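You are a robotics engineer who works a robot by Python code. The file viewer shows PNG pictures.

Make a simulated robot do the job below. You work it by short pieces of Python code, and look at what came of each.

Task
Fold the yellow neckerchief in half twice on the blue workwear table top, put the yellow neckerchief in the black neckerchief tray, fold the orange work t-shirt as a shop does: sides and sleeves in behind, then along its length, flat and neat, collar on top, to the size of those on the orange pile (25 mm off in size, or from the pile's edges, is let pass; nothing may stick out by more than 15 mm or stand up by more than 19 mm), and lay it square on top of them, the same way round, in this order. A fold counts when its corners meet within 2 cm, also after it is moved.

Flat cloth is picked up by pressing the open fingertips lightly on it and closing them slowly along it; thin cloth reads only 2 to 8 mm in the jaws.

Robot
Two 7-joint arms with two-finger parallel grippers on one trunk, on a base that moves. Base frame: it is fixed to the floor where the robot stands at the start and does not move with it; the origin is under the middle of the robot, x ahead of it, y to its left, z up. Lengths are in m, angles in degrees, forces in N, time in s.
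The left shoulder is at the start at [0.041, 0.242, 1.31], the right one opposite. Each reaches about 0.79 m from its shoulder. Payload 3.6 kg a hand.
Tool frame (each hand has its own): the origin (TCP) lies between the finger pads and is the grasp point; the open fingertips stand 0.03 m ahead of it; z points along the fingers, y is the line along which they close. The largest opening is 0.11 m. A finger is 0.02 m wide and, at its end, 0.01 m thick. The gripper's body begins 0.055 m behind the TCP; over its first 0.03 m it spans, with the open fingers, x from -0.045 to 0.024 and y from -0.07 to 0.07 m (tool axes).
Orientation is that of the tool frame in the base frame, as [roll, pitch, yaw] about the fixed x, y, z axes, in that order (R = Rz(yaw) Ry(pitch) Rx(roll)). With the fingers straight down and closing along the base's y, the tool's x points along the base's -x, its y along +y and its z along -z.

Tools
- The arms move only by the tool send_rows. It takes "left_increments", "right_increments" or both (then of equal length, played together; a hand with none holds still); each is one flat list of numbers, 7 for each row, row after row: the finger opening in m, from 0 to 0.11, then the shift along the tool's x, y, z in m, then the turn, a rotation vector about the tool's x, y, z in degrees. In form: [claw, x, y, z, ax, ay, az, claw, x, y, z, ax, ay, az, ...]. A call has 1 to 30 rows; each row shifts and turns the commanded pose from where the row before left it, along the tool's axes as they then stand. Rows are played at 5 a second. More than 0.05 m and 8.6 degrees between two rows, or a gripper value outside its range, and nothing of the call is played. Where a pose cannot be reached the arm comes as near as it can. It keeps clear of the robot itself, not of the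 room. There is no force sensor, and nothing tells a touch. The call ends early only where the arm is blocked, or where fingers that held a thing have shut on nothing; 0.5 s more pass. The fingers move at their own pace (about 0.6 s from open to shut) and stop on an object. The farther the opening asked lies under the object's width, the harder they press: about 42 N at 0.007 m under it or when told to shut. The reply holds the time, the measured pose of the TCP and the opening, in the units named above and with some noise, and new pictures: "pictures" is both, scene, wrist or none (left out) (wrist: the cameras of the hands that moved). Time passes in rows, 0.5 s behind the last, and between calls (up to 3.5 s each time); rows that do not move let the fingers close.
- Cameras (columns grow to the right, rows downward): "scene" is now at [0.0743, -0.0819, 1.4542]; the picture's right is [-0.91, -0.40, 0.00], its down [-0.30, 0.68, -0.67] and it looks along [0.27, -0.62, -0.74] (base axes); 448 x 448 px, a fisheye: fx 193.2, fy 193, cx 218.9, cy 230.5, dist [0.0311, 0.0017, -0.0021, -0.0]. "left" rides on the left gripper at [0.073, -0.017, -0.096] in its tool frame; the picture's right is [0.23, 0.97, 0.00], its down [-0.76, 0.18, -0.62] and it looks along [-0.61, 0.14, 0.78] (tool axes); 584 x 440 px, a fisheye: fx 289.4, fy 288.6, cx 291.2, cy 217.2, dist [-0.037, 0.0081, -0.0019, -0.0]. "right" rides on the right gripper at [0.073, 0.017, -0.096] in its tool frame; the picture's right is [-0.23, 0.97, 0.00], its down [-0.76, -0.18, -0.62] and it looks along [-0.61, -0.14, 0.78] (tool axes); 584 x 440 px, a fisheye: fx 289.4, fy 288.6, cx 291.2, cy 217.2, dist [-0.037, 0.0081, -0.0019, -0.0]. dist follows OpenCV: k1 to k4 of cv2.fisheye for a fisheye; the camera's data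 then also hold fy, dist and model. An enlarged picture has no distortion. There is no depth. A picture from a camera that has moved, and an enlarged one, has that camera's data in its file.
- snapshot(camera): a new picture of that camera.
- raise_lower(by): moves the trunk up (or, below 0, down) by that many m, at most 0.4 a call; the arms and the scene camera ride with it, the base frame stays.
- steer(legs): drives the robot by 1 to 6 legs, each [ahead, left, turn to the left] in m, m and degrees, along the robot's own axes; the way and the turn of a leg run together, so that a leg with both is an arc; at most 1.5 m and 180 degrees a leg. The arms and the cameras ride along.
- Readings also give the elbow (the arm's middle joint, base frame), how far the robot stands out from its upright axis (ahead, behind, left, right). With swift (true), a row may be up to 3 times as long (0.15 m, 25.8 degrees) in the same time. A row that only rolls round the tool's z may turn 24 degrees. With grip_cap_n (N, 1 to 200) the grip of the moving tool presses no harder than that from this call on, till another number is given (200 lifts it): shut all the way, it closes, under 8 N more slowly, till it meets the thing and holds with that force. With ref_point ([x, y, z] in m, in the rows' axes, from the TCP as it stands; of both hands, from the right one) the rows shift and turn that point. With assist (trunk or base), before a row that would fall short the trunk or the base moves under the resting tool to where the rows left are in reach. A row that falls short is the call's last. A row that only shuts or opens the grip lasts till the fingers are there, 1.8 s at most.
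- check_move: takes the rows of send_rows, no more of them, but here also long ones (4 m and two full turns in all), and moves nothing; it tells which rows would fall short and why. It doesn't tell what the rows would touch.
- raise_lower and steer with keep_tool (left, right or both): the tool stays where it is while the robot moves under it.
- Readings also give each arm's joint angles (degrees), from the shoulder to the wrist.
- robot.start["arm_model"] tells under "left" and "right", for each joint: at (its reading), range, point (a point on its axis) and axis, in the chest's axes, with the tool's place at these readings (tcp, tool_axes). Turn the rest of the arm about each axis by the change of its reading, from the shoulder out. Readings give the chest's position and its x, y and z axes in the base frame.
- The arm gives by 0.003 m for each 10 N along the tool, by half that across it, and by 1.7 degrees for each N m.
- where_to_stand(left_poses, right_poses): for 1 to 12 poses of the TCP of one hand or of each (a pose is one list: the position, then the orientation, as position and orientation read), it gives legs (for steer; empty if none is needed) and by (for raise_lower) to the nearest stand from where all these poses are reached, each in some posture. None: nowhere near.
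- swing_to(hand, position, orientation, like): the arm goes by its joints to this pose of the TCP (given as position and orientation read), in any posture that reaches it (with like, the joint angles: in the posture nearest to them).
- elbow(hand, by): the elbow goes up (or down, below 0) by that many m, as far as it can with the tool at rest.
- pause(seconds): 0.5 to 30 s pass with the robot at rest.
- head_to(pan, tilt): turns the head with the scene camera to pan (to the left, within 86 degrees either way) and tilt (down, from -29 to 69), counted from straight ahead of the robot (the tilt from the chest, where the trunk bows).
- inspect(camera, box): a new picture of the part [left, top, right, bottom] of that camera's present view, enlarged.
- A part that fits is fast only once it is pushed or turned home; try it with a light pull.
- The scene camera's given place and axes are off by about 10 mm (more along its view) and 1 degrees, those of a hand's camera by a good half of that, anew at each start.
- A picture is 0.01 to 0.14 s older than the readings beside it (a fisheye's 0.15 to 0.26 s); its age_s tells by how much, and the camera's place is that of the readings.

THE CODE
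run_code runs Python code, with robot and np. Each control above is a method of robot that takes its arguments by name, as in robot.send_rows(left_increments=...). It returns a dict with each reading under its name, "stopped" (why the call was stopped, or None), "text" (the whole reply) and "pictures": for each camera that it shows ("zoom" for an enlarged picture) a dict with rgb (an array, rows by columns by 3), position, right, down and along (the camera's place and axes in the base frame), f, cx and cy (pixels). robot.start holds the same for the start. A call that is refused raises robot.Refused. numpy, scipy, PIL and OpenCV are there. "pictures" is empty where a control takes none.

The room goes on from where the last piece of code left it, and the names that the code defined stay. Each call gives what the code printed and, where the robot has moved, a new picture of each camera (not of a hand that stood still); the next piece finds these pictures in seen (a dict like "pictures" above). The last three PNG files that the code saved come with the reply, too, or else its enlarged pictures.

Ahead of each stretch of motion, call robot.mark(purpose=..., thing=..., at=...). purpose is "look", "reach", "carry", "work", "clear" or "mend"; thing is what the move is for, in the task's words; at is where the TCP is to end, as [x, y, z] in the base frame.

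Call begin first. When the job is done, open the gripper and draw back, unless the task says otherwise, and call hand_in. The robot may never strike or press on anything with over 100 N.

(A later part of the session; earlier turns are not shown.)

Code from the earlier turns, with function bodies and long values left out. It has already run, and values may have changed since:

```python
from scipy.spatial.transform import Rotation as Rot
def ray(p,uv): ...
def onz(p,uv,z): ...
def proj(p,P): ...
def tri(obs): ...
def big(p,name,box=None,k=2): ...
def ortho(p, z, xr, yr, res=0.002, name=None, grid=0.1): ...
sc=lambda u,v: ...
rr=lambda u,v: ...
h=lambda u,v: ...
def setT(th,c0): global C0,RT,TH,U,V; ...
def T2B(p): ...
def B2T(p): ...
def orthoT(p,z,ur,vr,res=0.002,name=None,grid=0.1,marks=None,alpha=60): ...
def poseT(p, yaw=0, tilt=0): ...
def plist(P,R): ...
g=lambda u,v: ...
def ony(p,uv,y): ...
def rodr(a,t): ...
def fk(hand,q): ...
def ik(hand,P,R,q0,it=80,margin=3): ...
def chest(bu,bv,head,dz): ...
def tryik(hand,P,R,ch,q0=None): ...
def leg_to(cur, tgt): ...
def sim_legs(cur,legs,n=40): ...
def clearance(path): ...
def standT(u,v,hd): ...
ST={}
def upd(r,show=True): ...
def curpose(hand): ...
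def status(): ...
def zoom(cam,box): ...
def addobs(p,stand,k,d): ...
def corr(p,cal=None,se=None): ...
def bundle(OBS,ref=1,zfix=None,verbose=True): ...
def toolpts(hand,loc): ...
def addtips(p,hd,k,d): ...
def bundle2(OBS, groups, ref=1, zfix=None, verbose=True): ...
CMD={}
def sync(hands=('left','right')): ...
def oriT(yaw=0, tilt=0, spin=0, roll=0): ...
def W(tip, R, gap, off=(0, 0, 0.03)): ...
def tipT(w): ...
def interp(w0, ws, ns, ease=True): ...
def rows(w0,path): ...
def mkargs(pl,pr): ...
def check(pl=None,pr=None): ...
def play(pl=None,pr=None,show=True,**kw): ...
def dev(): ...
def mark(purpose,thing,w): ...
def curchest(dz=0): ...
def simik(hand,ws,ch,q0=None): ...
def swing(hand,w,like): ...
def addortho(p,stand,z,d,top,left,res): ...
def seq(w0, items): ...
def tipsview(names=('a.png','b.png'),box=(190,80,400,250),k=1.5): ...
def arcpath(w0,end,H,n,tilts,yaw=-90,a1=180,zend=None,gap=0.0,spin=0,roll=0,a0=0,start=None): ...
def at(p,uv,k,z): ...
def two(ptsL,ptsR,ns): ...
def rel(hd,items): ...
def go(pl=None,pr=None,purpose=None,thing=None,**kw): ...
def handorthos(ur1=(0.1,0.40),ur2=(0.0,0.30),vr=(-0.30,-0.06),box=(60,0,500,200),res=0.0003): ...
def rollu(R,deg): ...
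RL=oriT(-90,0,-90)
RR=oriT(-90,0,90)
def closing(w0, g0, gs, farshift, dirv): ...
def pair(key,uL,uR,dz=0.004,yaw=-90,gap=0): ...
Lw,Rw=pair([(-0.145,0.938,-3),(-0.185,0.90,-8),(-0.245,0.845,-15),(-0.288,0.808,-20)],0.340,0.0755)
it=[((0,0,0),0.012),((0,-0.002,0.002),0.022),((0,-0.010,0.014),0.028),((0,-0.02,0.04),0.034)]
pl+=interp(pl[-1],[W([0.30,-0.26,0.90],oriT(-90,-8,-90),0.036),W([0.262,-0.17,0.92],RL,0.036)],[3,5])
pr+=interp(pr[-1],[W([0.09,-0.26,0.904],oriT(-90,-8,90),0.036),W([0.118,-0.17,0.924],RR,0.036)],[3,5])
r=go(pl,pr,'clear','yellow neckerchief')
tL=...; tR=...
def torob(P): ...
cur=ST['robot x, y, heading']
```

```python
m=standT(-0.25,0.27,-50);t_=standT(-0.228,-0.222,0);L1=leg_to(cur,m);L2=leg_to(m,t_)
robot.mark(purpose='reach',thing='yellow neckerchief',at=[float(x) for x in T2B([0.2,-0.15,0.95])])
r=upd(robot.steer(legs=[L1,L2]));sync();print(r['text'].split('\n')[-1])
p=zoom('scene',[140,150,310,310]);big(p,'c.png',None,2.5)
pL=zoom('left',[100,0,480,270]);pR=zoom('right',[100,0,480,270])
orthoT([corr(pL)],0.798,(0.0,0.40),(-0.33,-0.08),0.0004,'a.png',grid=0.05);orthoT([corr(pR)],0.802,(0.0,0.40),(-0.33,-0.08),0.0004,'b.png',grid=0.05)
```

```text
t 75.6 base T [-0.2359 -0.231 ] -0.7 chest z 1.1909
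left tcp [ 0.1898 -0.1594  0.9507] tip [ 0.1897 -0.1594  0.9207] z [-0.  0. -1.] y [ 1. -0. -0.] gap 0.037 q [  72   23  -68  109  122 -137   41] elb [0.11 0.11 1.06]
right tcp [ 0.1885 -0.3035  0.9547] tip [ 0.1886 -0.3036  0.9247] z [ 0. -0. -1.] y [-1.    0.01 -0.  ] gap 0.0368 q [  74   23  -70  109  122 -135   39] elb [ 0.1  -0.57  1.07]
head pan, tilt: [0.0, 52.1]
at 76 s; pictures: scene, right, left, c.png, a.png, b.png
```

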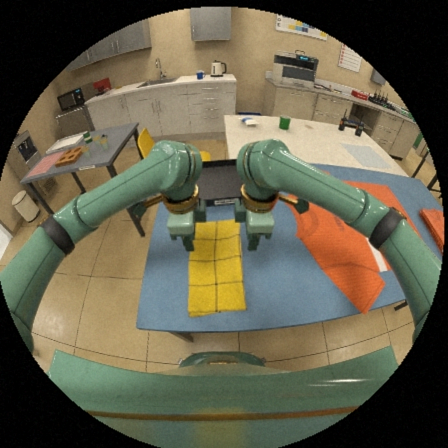

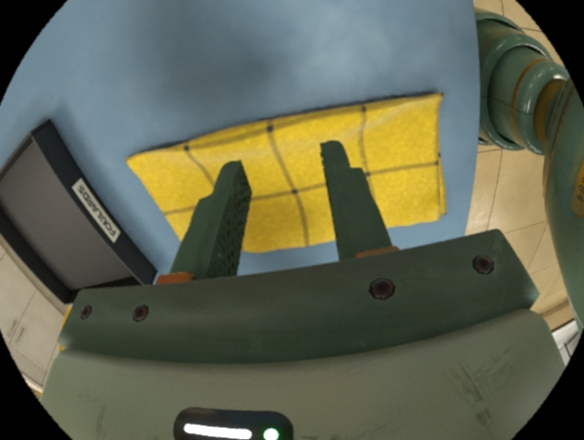

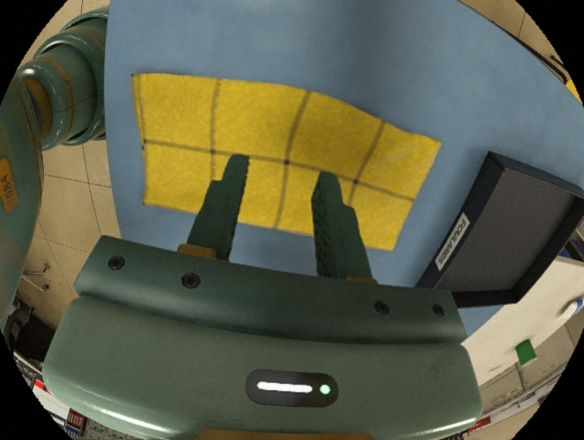

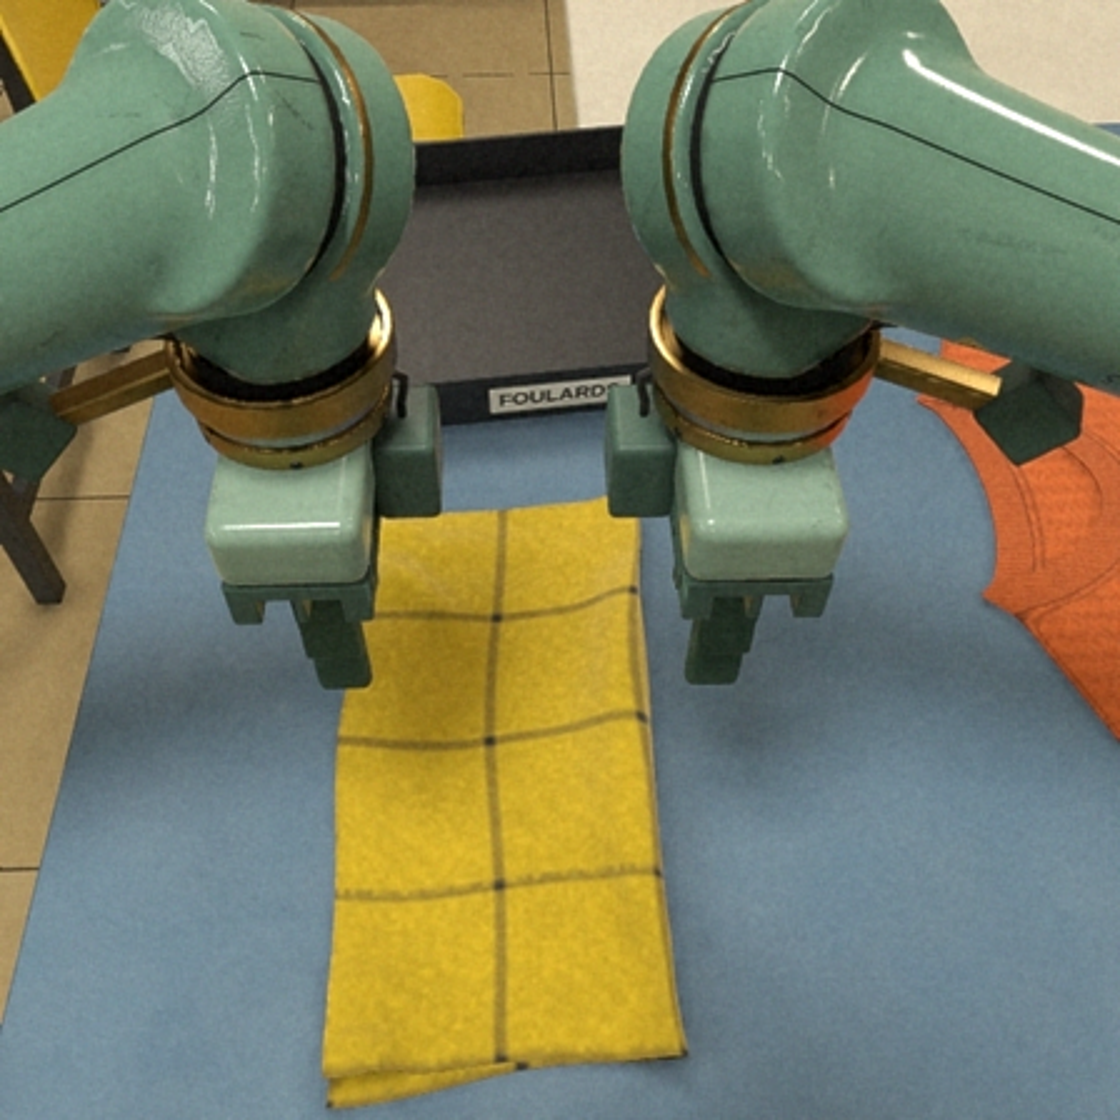

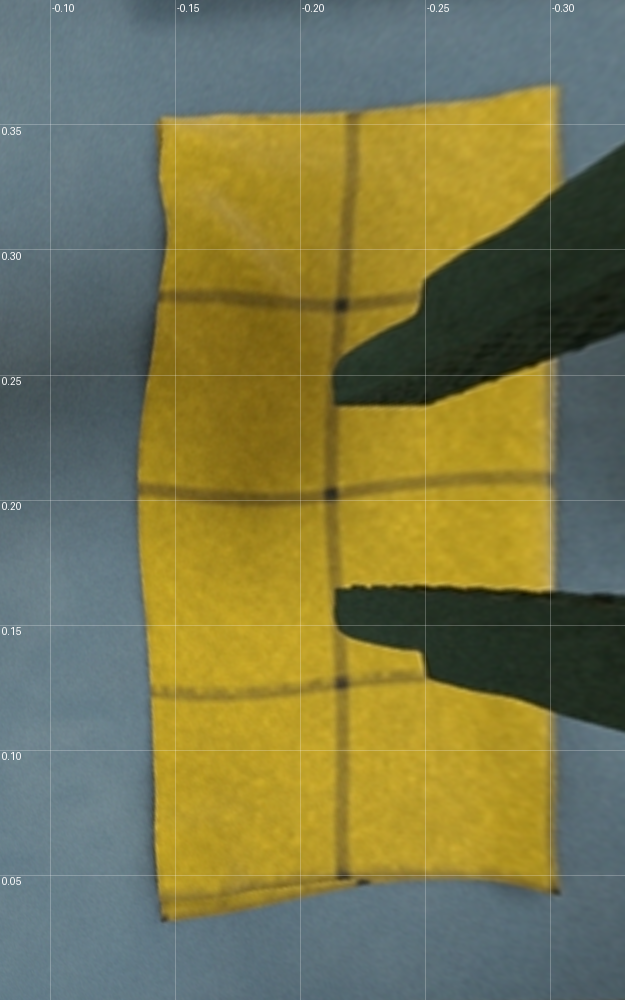

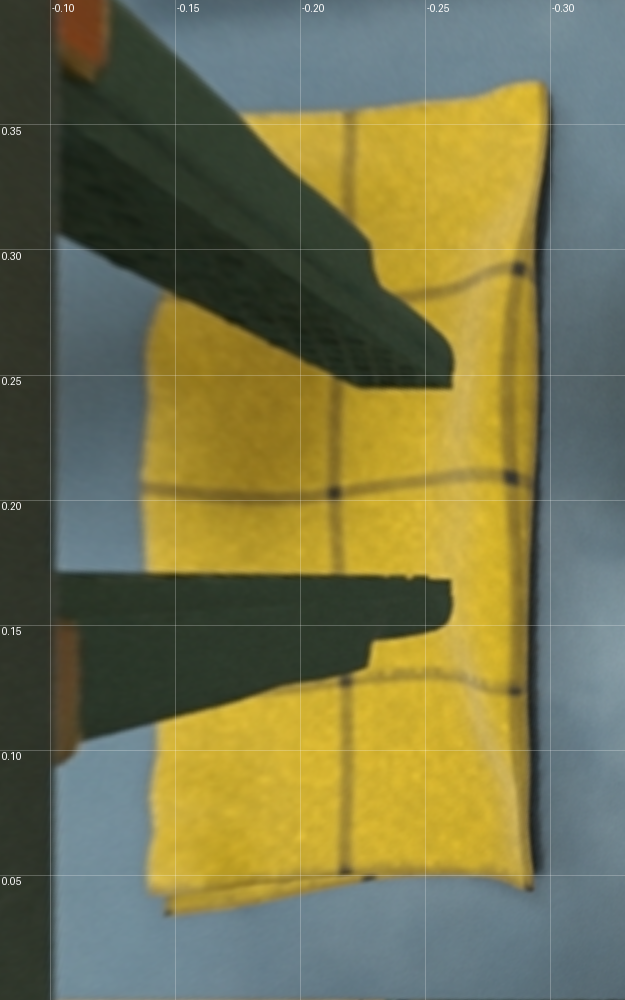

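```python
RL2=oriT(4,0,-90);RR2=oriT(4,0,90)
Lw=[W([0.195,-0.160,0.815],RL2,0.036),W([0.195,-0.160,0.7935],RL2,0.036)]
Rw=[W([0.204,-0.277,0.819],RR2,0.036),W([0.204,-0.277,0.7968],RR2,0.036)]
pl,pr=two(Lw,Rw,[5,3])
r=go(pl,pr,'reach','yellow neckerchief')
if r: tipsview(box=(130,20,470,250),k=1.5);
```

```text
NOTE ["left joints allow a turn about the tool's z of: [190.0, -150.0]", "right joints allow a turn about the tool's z of: [150.0, -180.0]"]
t 78.2 base T [-0.2359 -0.2311] -0.7 chest z 1.1907
left tcp [ 0.1954 -0.1607  0.8285] tip [ 0.1955 -0.1607  0.7985] z [ 0.  0. -1.] y [1.   0.07 0.  ] gap 0.0368 q [  52   20  -63  100   93 -127   25] elb [0.06 0.09 0.98]
right tcp [ 0.2044 -0.2775  0.8317] tip [ 0.2045 -0.2775  0.8017] z [ 0.  0. -1.] y [-1.   -0.07 -0.  ] gap 0.0361 q [  55   14  -65   94   93 -126   15] elb [ 0.06 -0.53  0.98]
 dev left [ 0.5 -0.7  5. ] [ 0.  -0.2 -0. ]
 dev right [ 0.5 -0.5  4.9] [ 0.1 -0.1 -0. ]
at 78 s; pictures: scene, right, left, a.png, b.png
```

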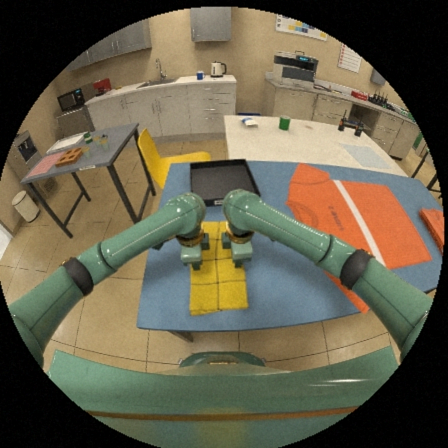

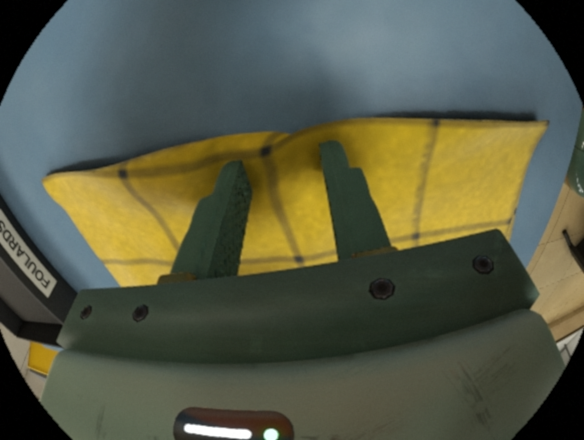

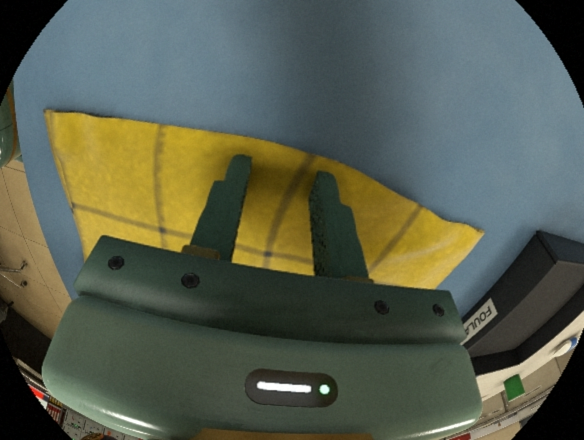

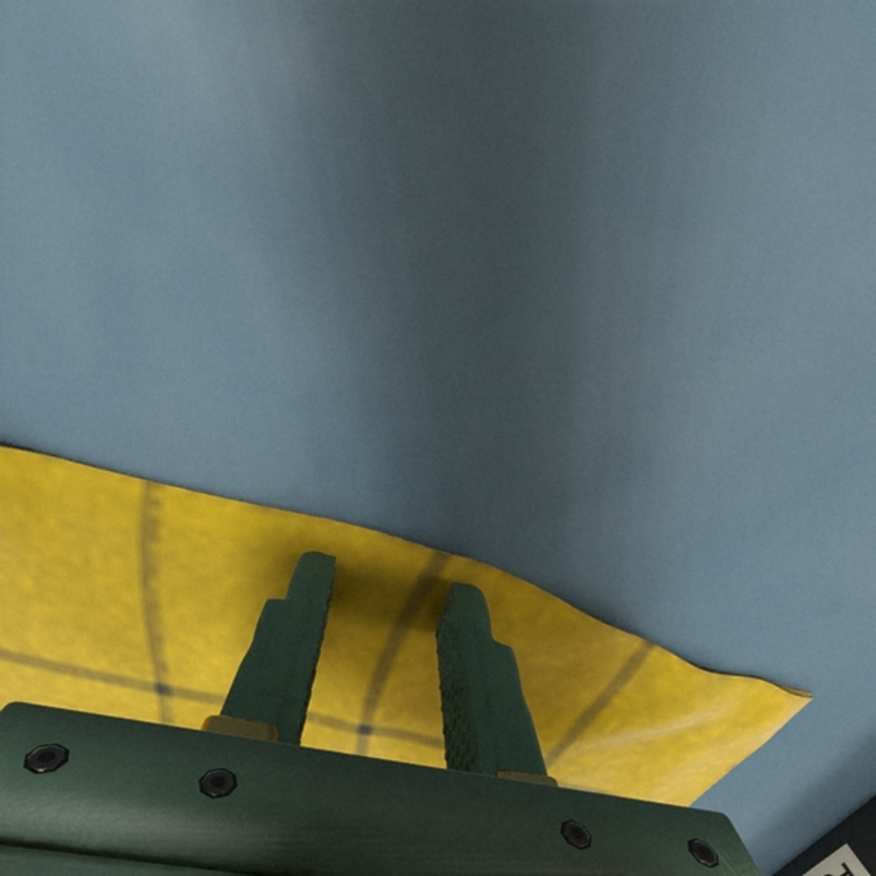

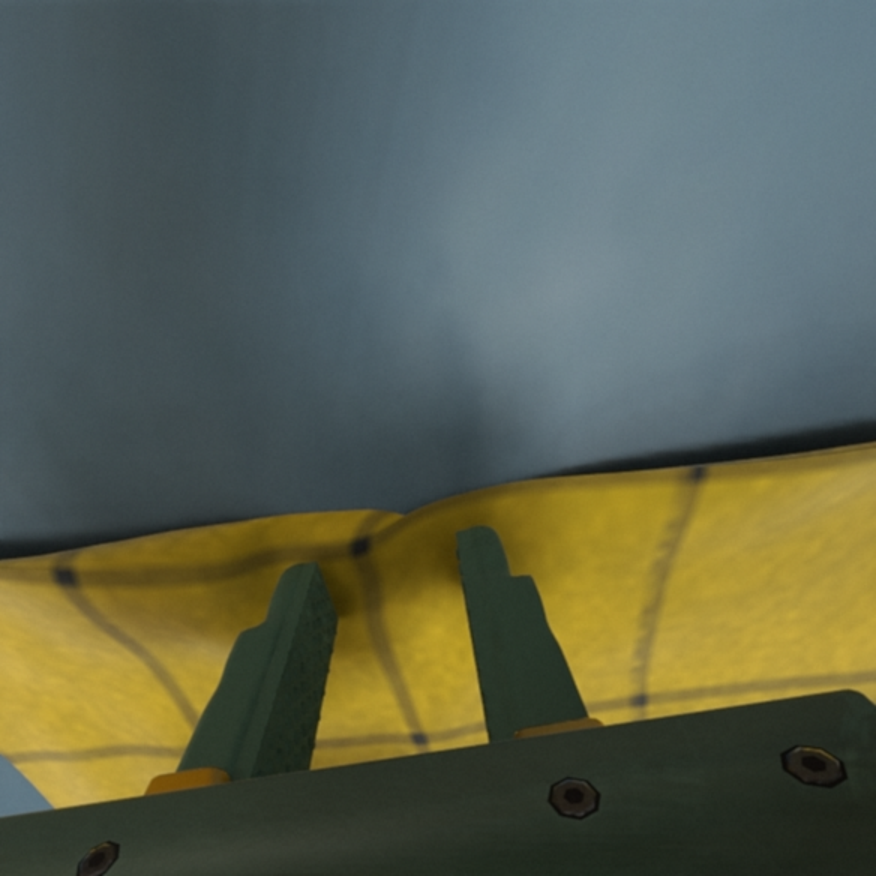

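```python
def shut(hd,gs): return [[CMD[hd][0],CMD[hd][1],g_] for g_ in gs]
gs=[0.031,0.026,0.021,0.016,0.011,0.006,0,0]
r=go(shut('left',gs),shut('right',gs),'reach','yellow neckerchief')
pL,pR=tipsview(box=(30,60,560,280),k=2);
```

```text
STOPPED stopped in row 5 (left hand): the held thing left the tool; the commanded pose is now the measured one
NOTE ["left joints allow a turn about the tool's z of: [190.0, -140.0]", "right joints allow a turn about the tool's z of: [150.0, -180.0]", 'stopped in row 5 (left hand): the held thing left the tool; the commanded pose is now the measured one']
t 80.9 base T [-0.2358 -0.2311] -0.7 chest z 1.1902
left tcp [ 0.1965 -0.1614  0.829 ] tip [ 0.1967 -0.1614  0.799 ] z [ 0.01 -0.   -1.  ] y [1.   0.07 0.01] gap 0.0139 q [  52   20  -63  100   93 -127   25] elb [0.06 0.09 0.98]
right tcp [ 0.2055 -0.2768  0.8322] tip [ 0.2056 -0.2768  0.8022] z [ 0.  0. -1.] y [-1.   -0.07 -0.  ] gap 0.0134 q [  55   14  -65   94   93 -126   15] elb [ 0.06 -0.53  0.99]
 dev left [ 1.7 -1.4  5.5] [-0.1 -0.3  0. ]
 dev right [1.6 0.2 5.4] [ 0.1 -0.2  0.1]
at 81 s; pictures: scene, right, left, a.png, b.png
```

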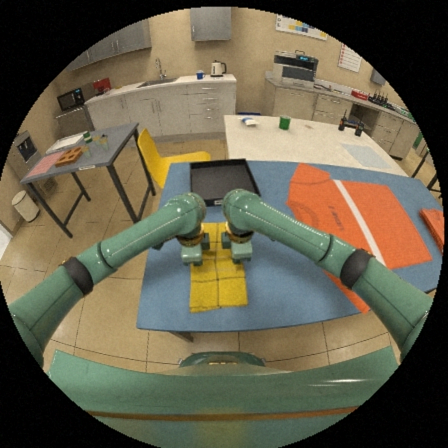

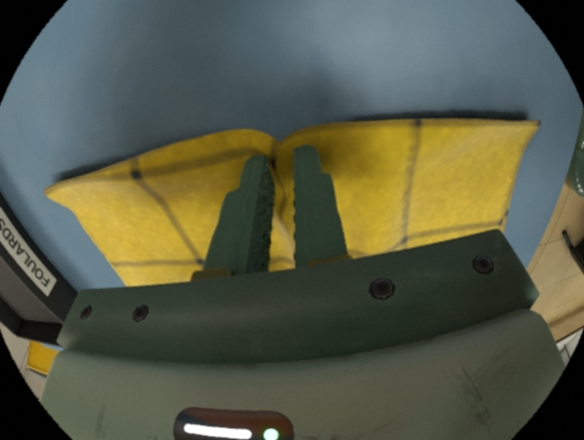

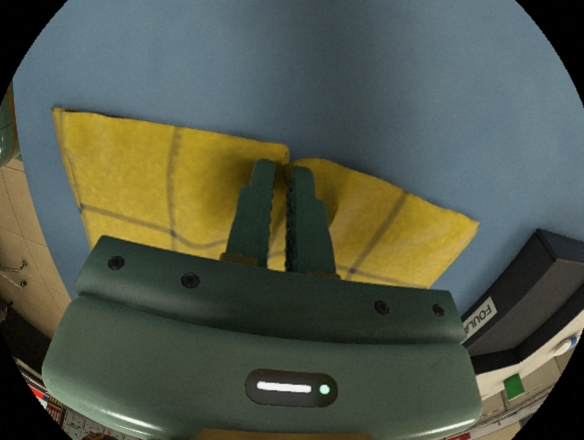

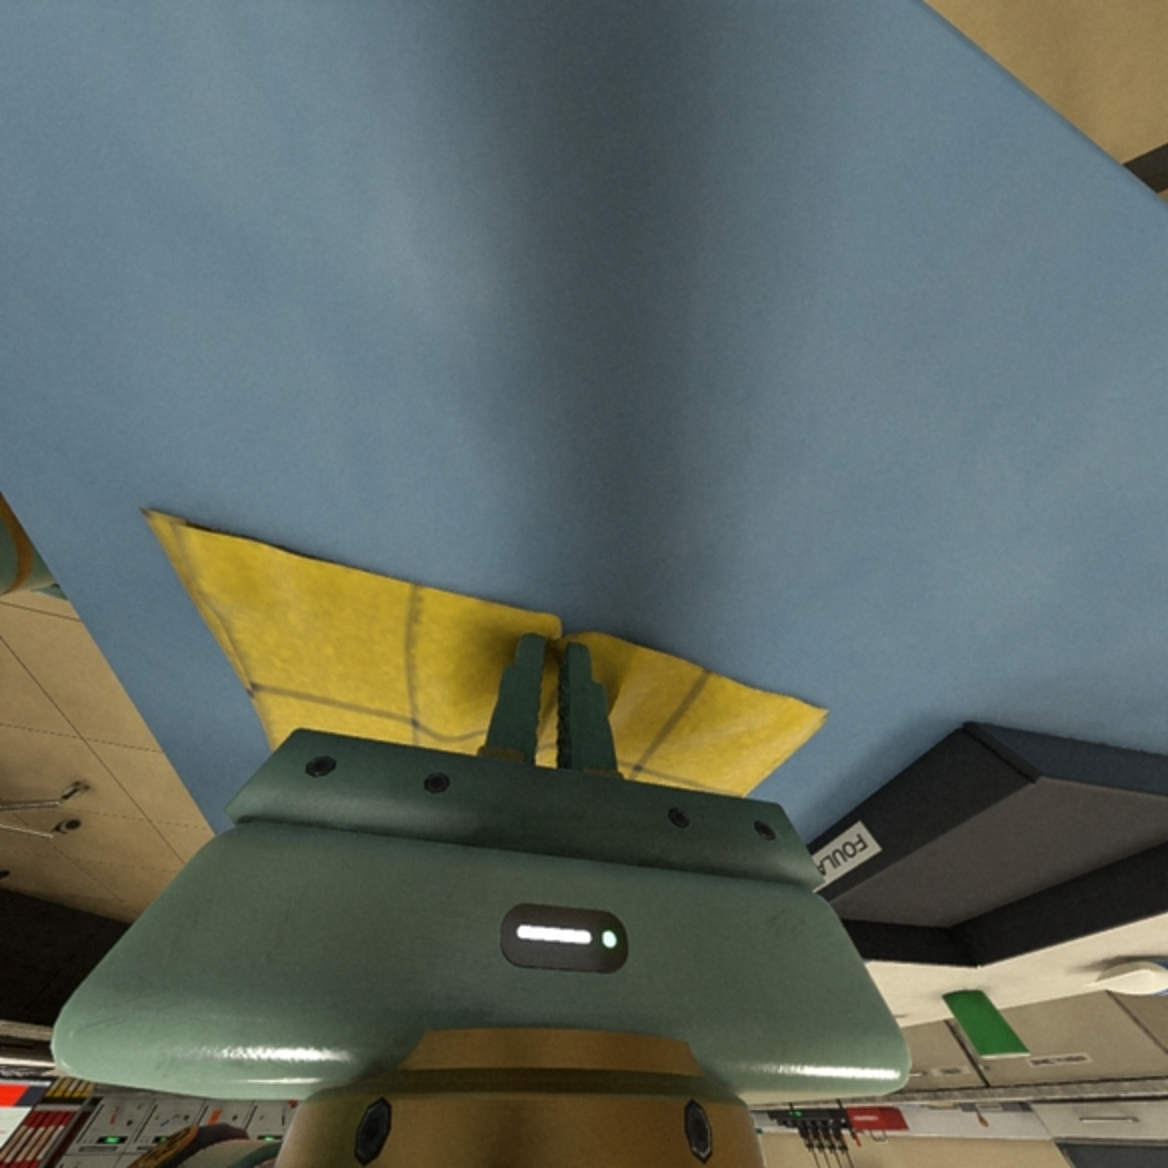

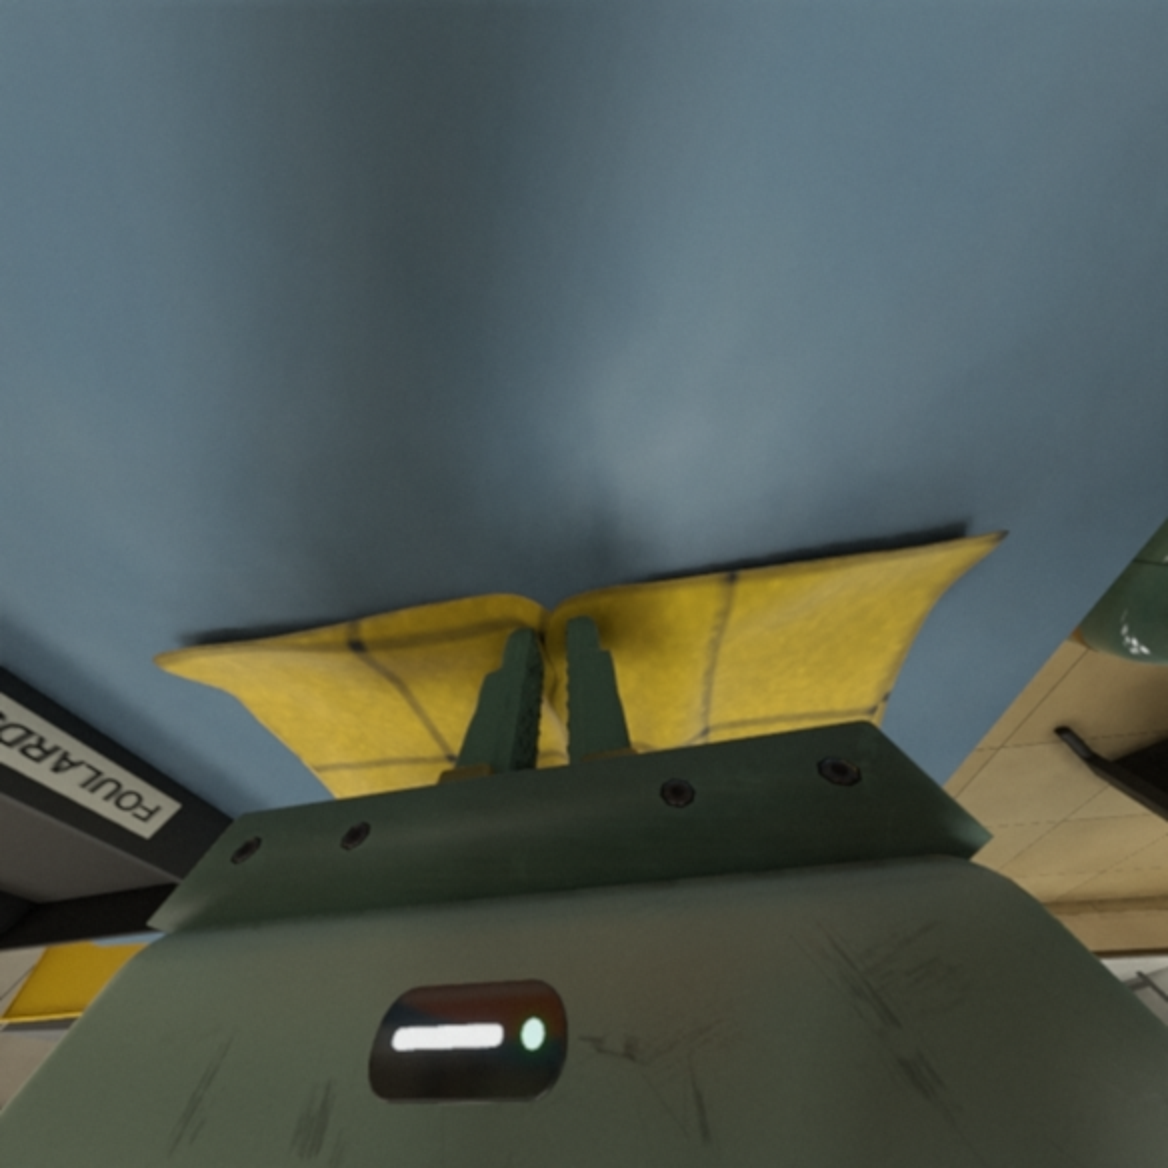

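```python
sync();CMD['left'][2]=CMD['right'][2]=0.0135
it=[((0,0,-0.004),0.0135),((0,0,-0.004),0.008),((0,0,-0.004),0.0),((0,0,-0.004),0.0)]
r=go(rel('left',it),rel('right',it),'reach','yellow neckerchief')
pL,pR=tipsview(box=(200,100,380,240),k=1.5);
p=zoom('scene',[165,205,275,320]);big(p,'c.png',None,2.5)
```

```text
NOTE ["left joints allow a turn about the tool's z of: [190.0, -150.0]", "right joints allow a turn about the tool's z of: [160.0, -180.0]"]
t 82.2 base T [-0.2359 -0.2311] -0.7 chest z 1.1907
left tcp [ 0.1962 -0.1617  0.8288] tip [ 0.1964 -0.1619  0.7988] z [ 0.01 -0.   -1.  ] y [1.   0.07 0.01] gap 0.0015 q [  52   20  -63  100   93 -127   24] elb [0.06 0.09 0.98]
right tcp [ 0.2053 -0.2763  0.832 ] tip [ 0.2054 -0.2762  0.802 ] z [ 0.  0. -1.] y [-1.   -0.07 -0.  ] gap 0.0014 q [  55   14  -65   94   93 -126   15] elb [ 0.06 -0.53  0.98]
 dev left [-0.3 -0.5  3.8] [-0.2 -0.   0. ]
 dev right [-0.1  0.5  3.8] [0.1 0.  0. ]
at 82 s; pictures: scene, right, left, a.png, b.png, c.png
```

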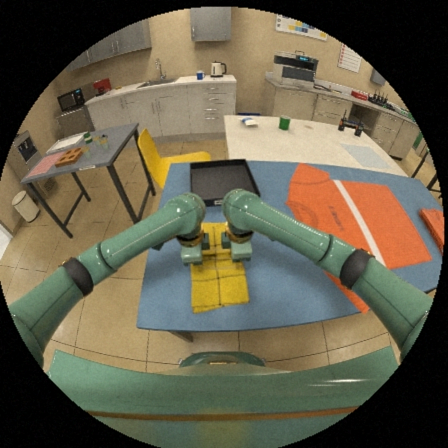

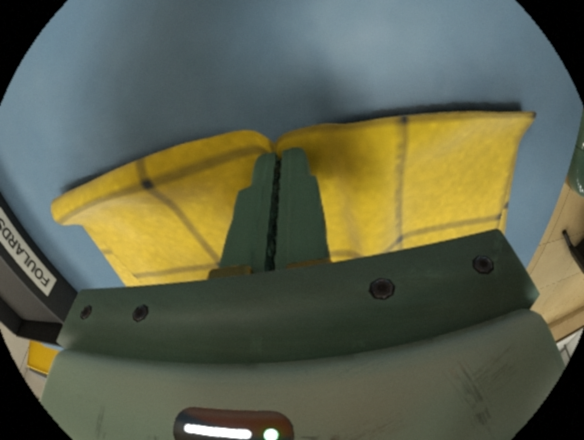

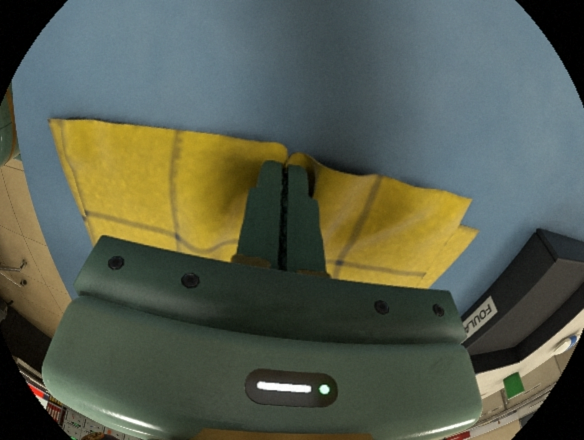

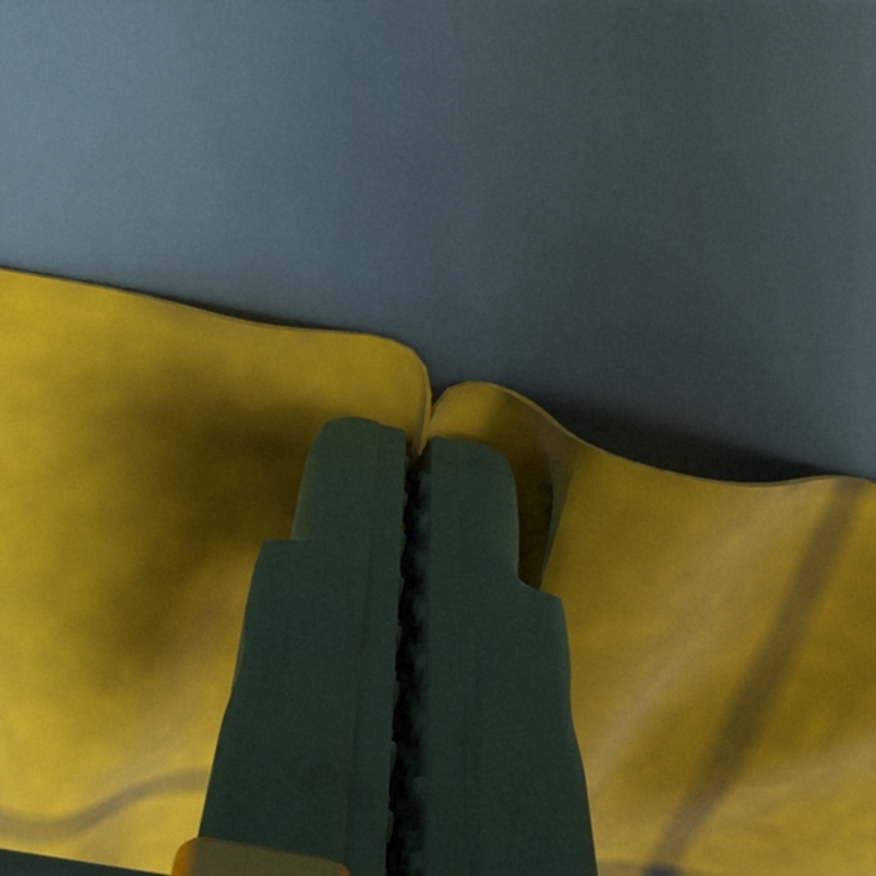

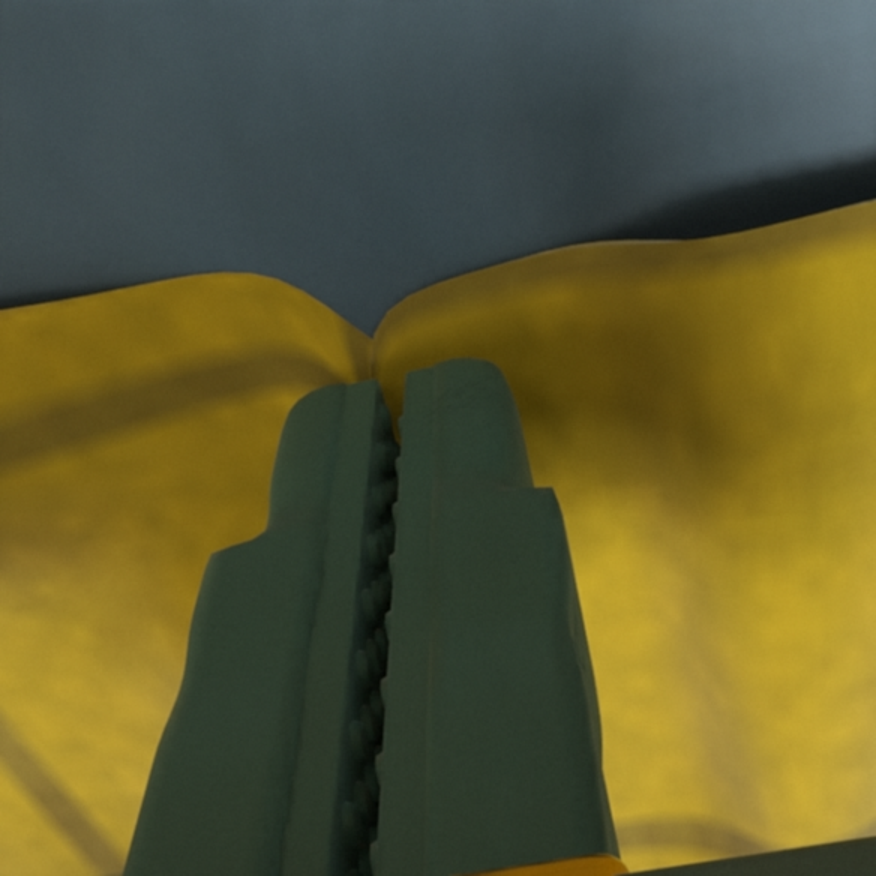

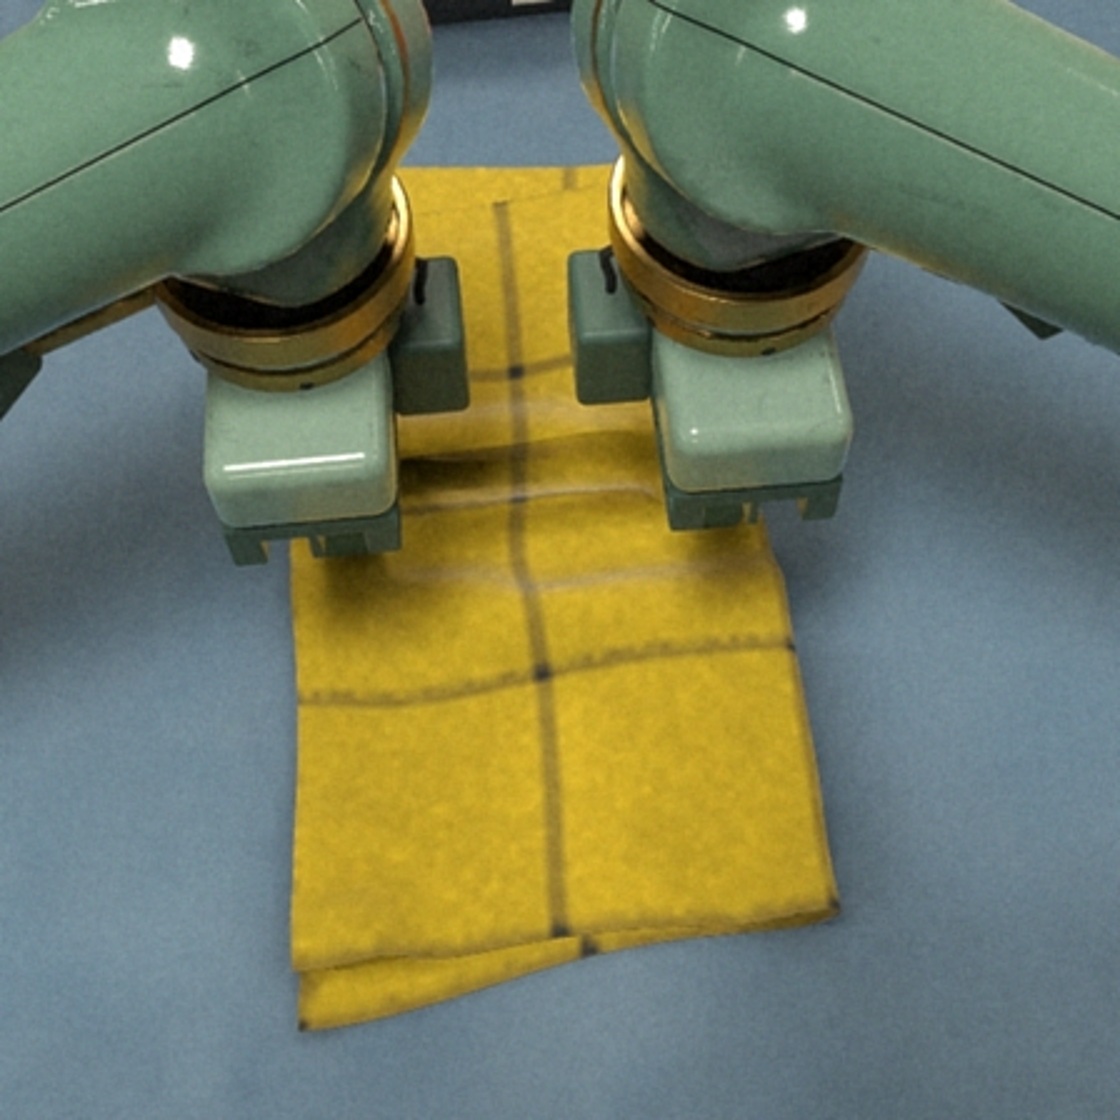

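```python
pL=zoom('left',[35,70,500,280]);pR=zoom('right',[40,70,560,280])
pL1=zoom('left',[280,120,500,300]);pL2=zoom('left',[35,80,290,260]);pR1=zoom('right',[40,100,280,290]);pR2=zoom('right',[280,80,560,260])
orthoT([corr(pL),corr(pL1),corr(pL2)],0.798,(0.0,0.40),(-0.33,-0.10),0.0004,'a.png',grid=0.05);orthoT([corr(pR),corr(pR1),corr(pR2)],0.801,(0.0,0.40),(-0.33,-0.10),0.0004,'b.png',grid=0.05)
big(pL1,'c.png',None,2)
```

```text
at 82 s; pictures: a.png, b.png, c.png
```

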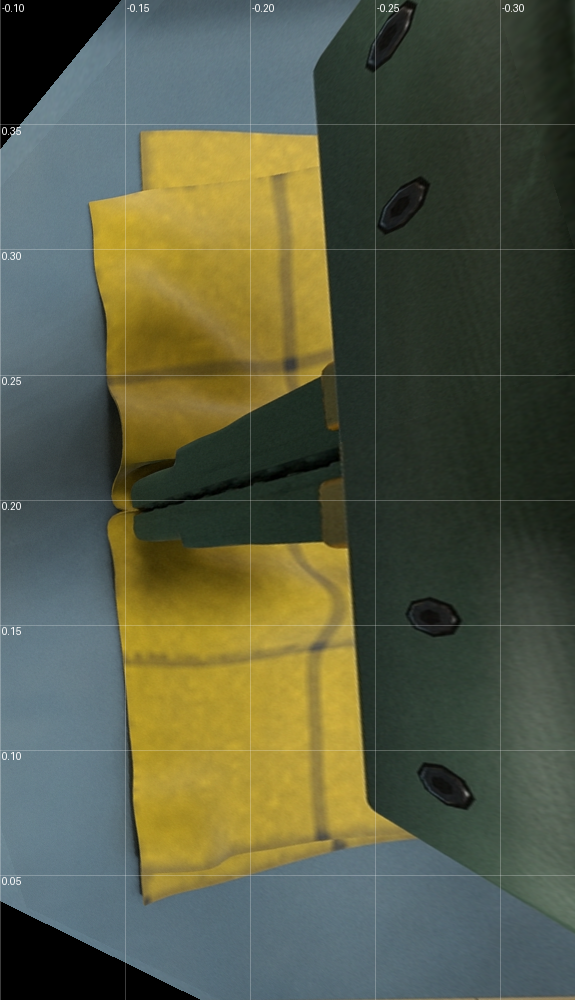

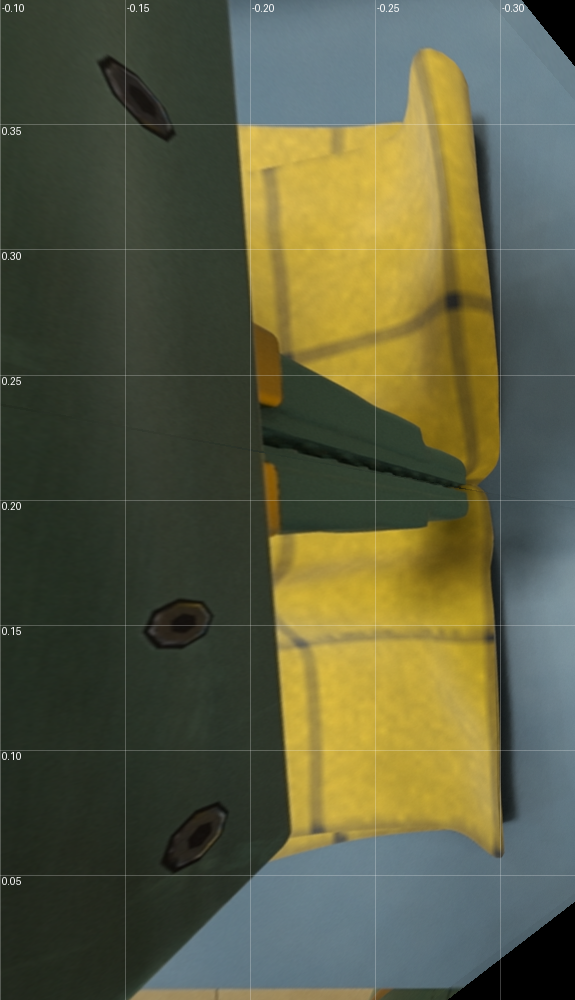

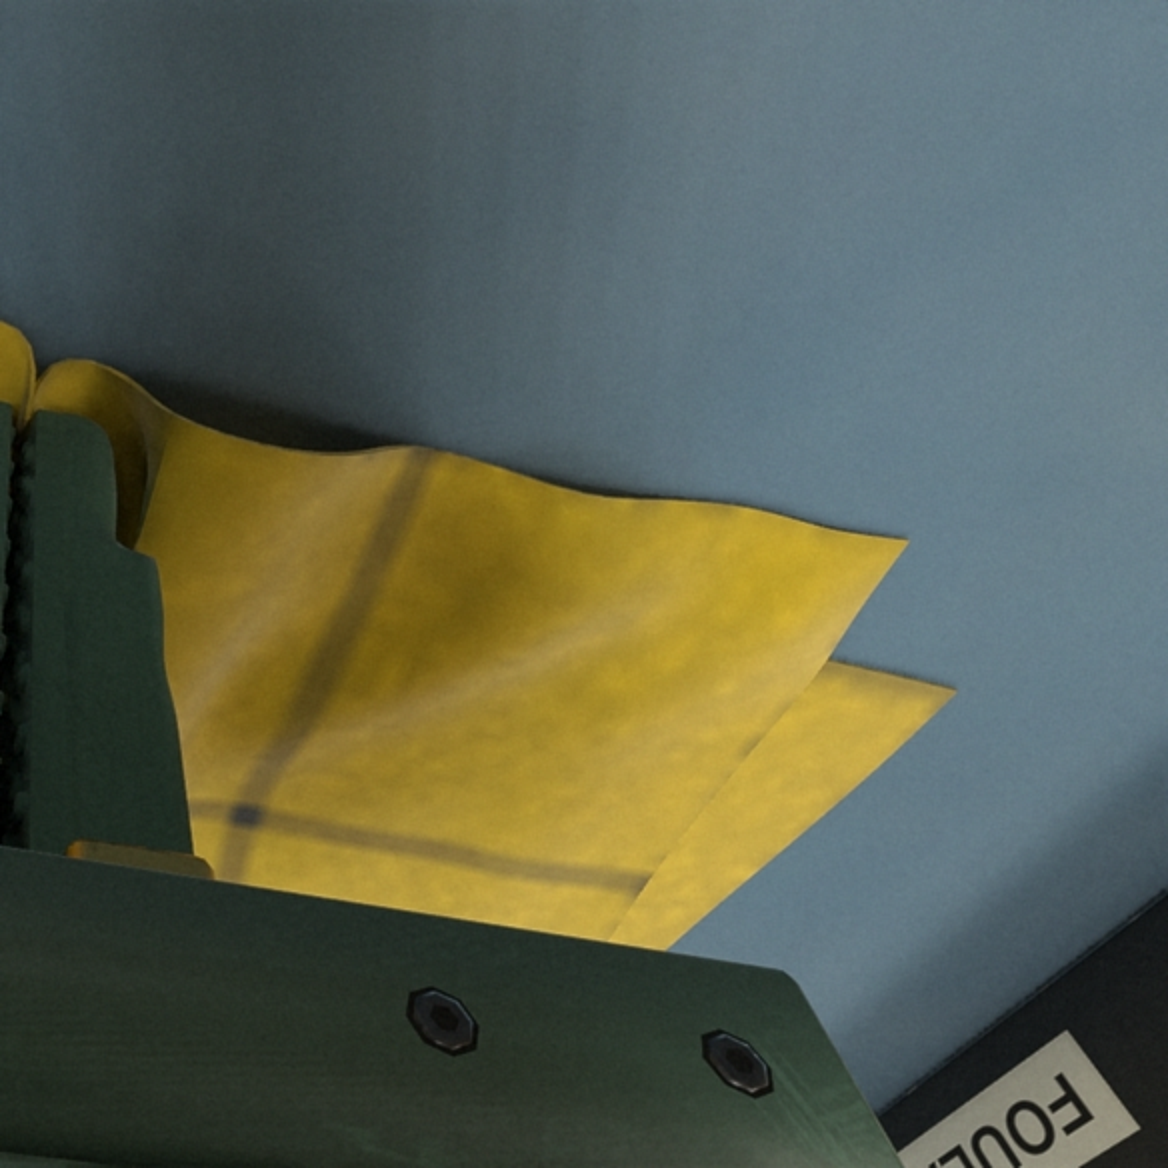

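```python
it=[((0,0,0.001),g_) for g_ in(0.008,0.014,0.02,0.026,0.032,0.037,0.037)]+[((0,0,0.012),0.037),((0,0,0.03),0.037),((0,0,0.045),0.037)]
r=go(rel('left',it),rel('right',it),'mend','yellow neckerchief')
def neck(ur=(0.0,0.40),vr=(-0.33,-0.10)):
    pL=[corr(zoom('left',b)) for b in([35,40,500,280],[280,90,500,280],[35,40,290,250])];pR=[corr(zoom('right',b)) for b in([40,40,560,280],[60,70,290,280],[280,40,540,250])]
    orthoT(pL,0.798,ur,vr,0.0004,'a.png',grid=0.05);orthoT(pR,0.801,ur,vr,0.0004,'b.png',grid=0.05)
neck()
p=zoom('scene',[165,205,275,320]);big(p,'c.png',None,2.5)
```

```text
NOTE ["left joints allow a turn about the tool's z of: [210.0, -140.0]", "right joints allow a turn about the tool's z of: [150.0, -200.0]"]
t 85.3 base T [-0.2359 -0.2311] -0.7 chest z 1.1906
left tcp [ 0.1956 -0.1618  0.8684] tip [ 0.1958 -0.1618  0.8384] z [ 0.01  0.   -1.  ] y [1.   0.07 0.01] gap 0.0372 q [  58   21  -65  104  102 -131   32] elb [0.08 0.1  1.  ]
right tcp [ 0.2055 -0.2767  0.8719] tip [ 0.2055 -0.2766  0.8419] z [ 0.  0. -1.] y [-1.   -0.07 -0.  ] gap 0.0365 q [  61   16  -67   98  102 -130   22] elb [ 0.08 -0.53  1.01]
 dev left [-0.9 -0.4 -1.6] [0.1 0.  0.1]
 dev right [-0.   0.2 -1.3] [0.1 0.1 0. ]
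at 85 s; pictures: scene, right, left, a.png, b.png, c.png
```

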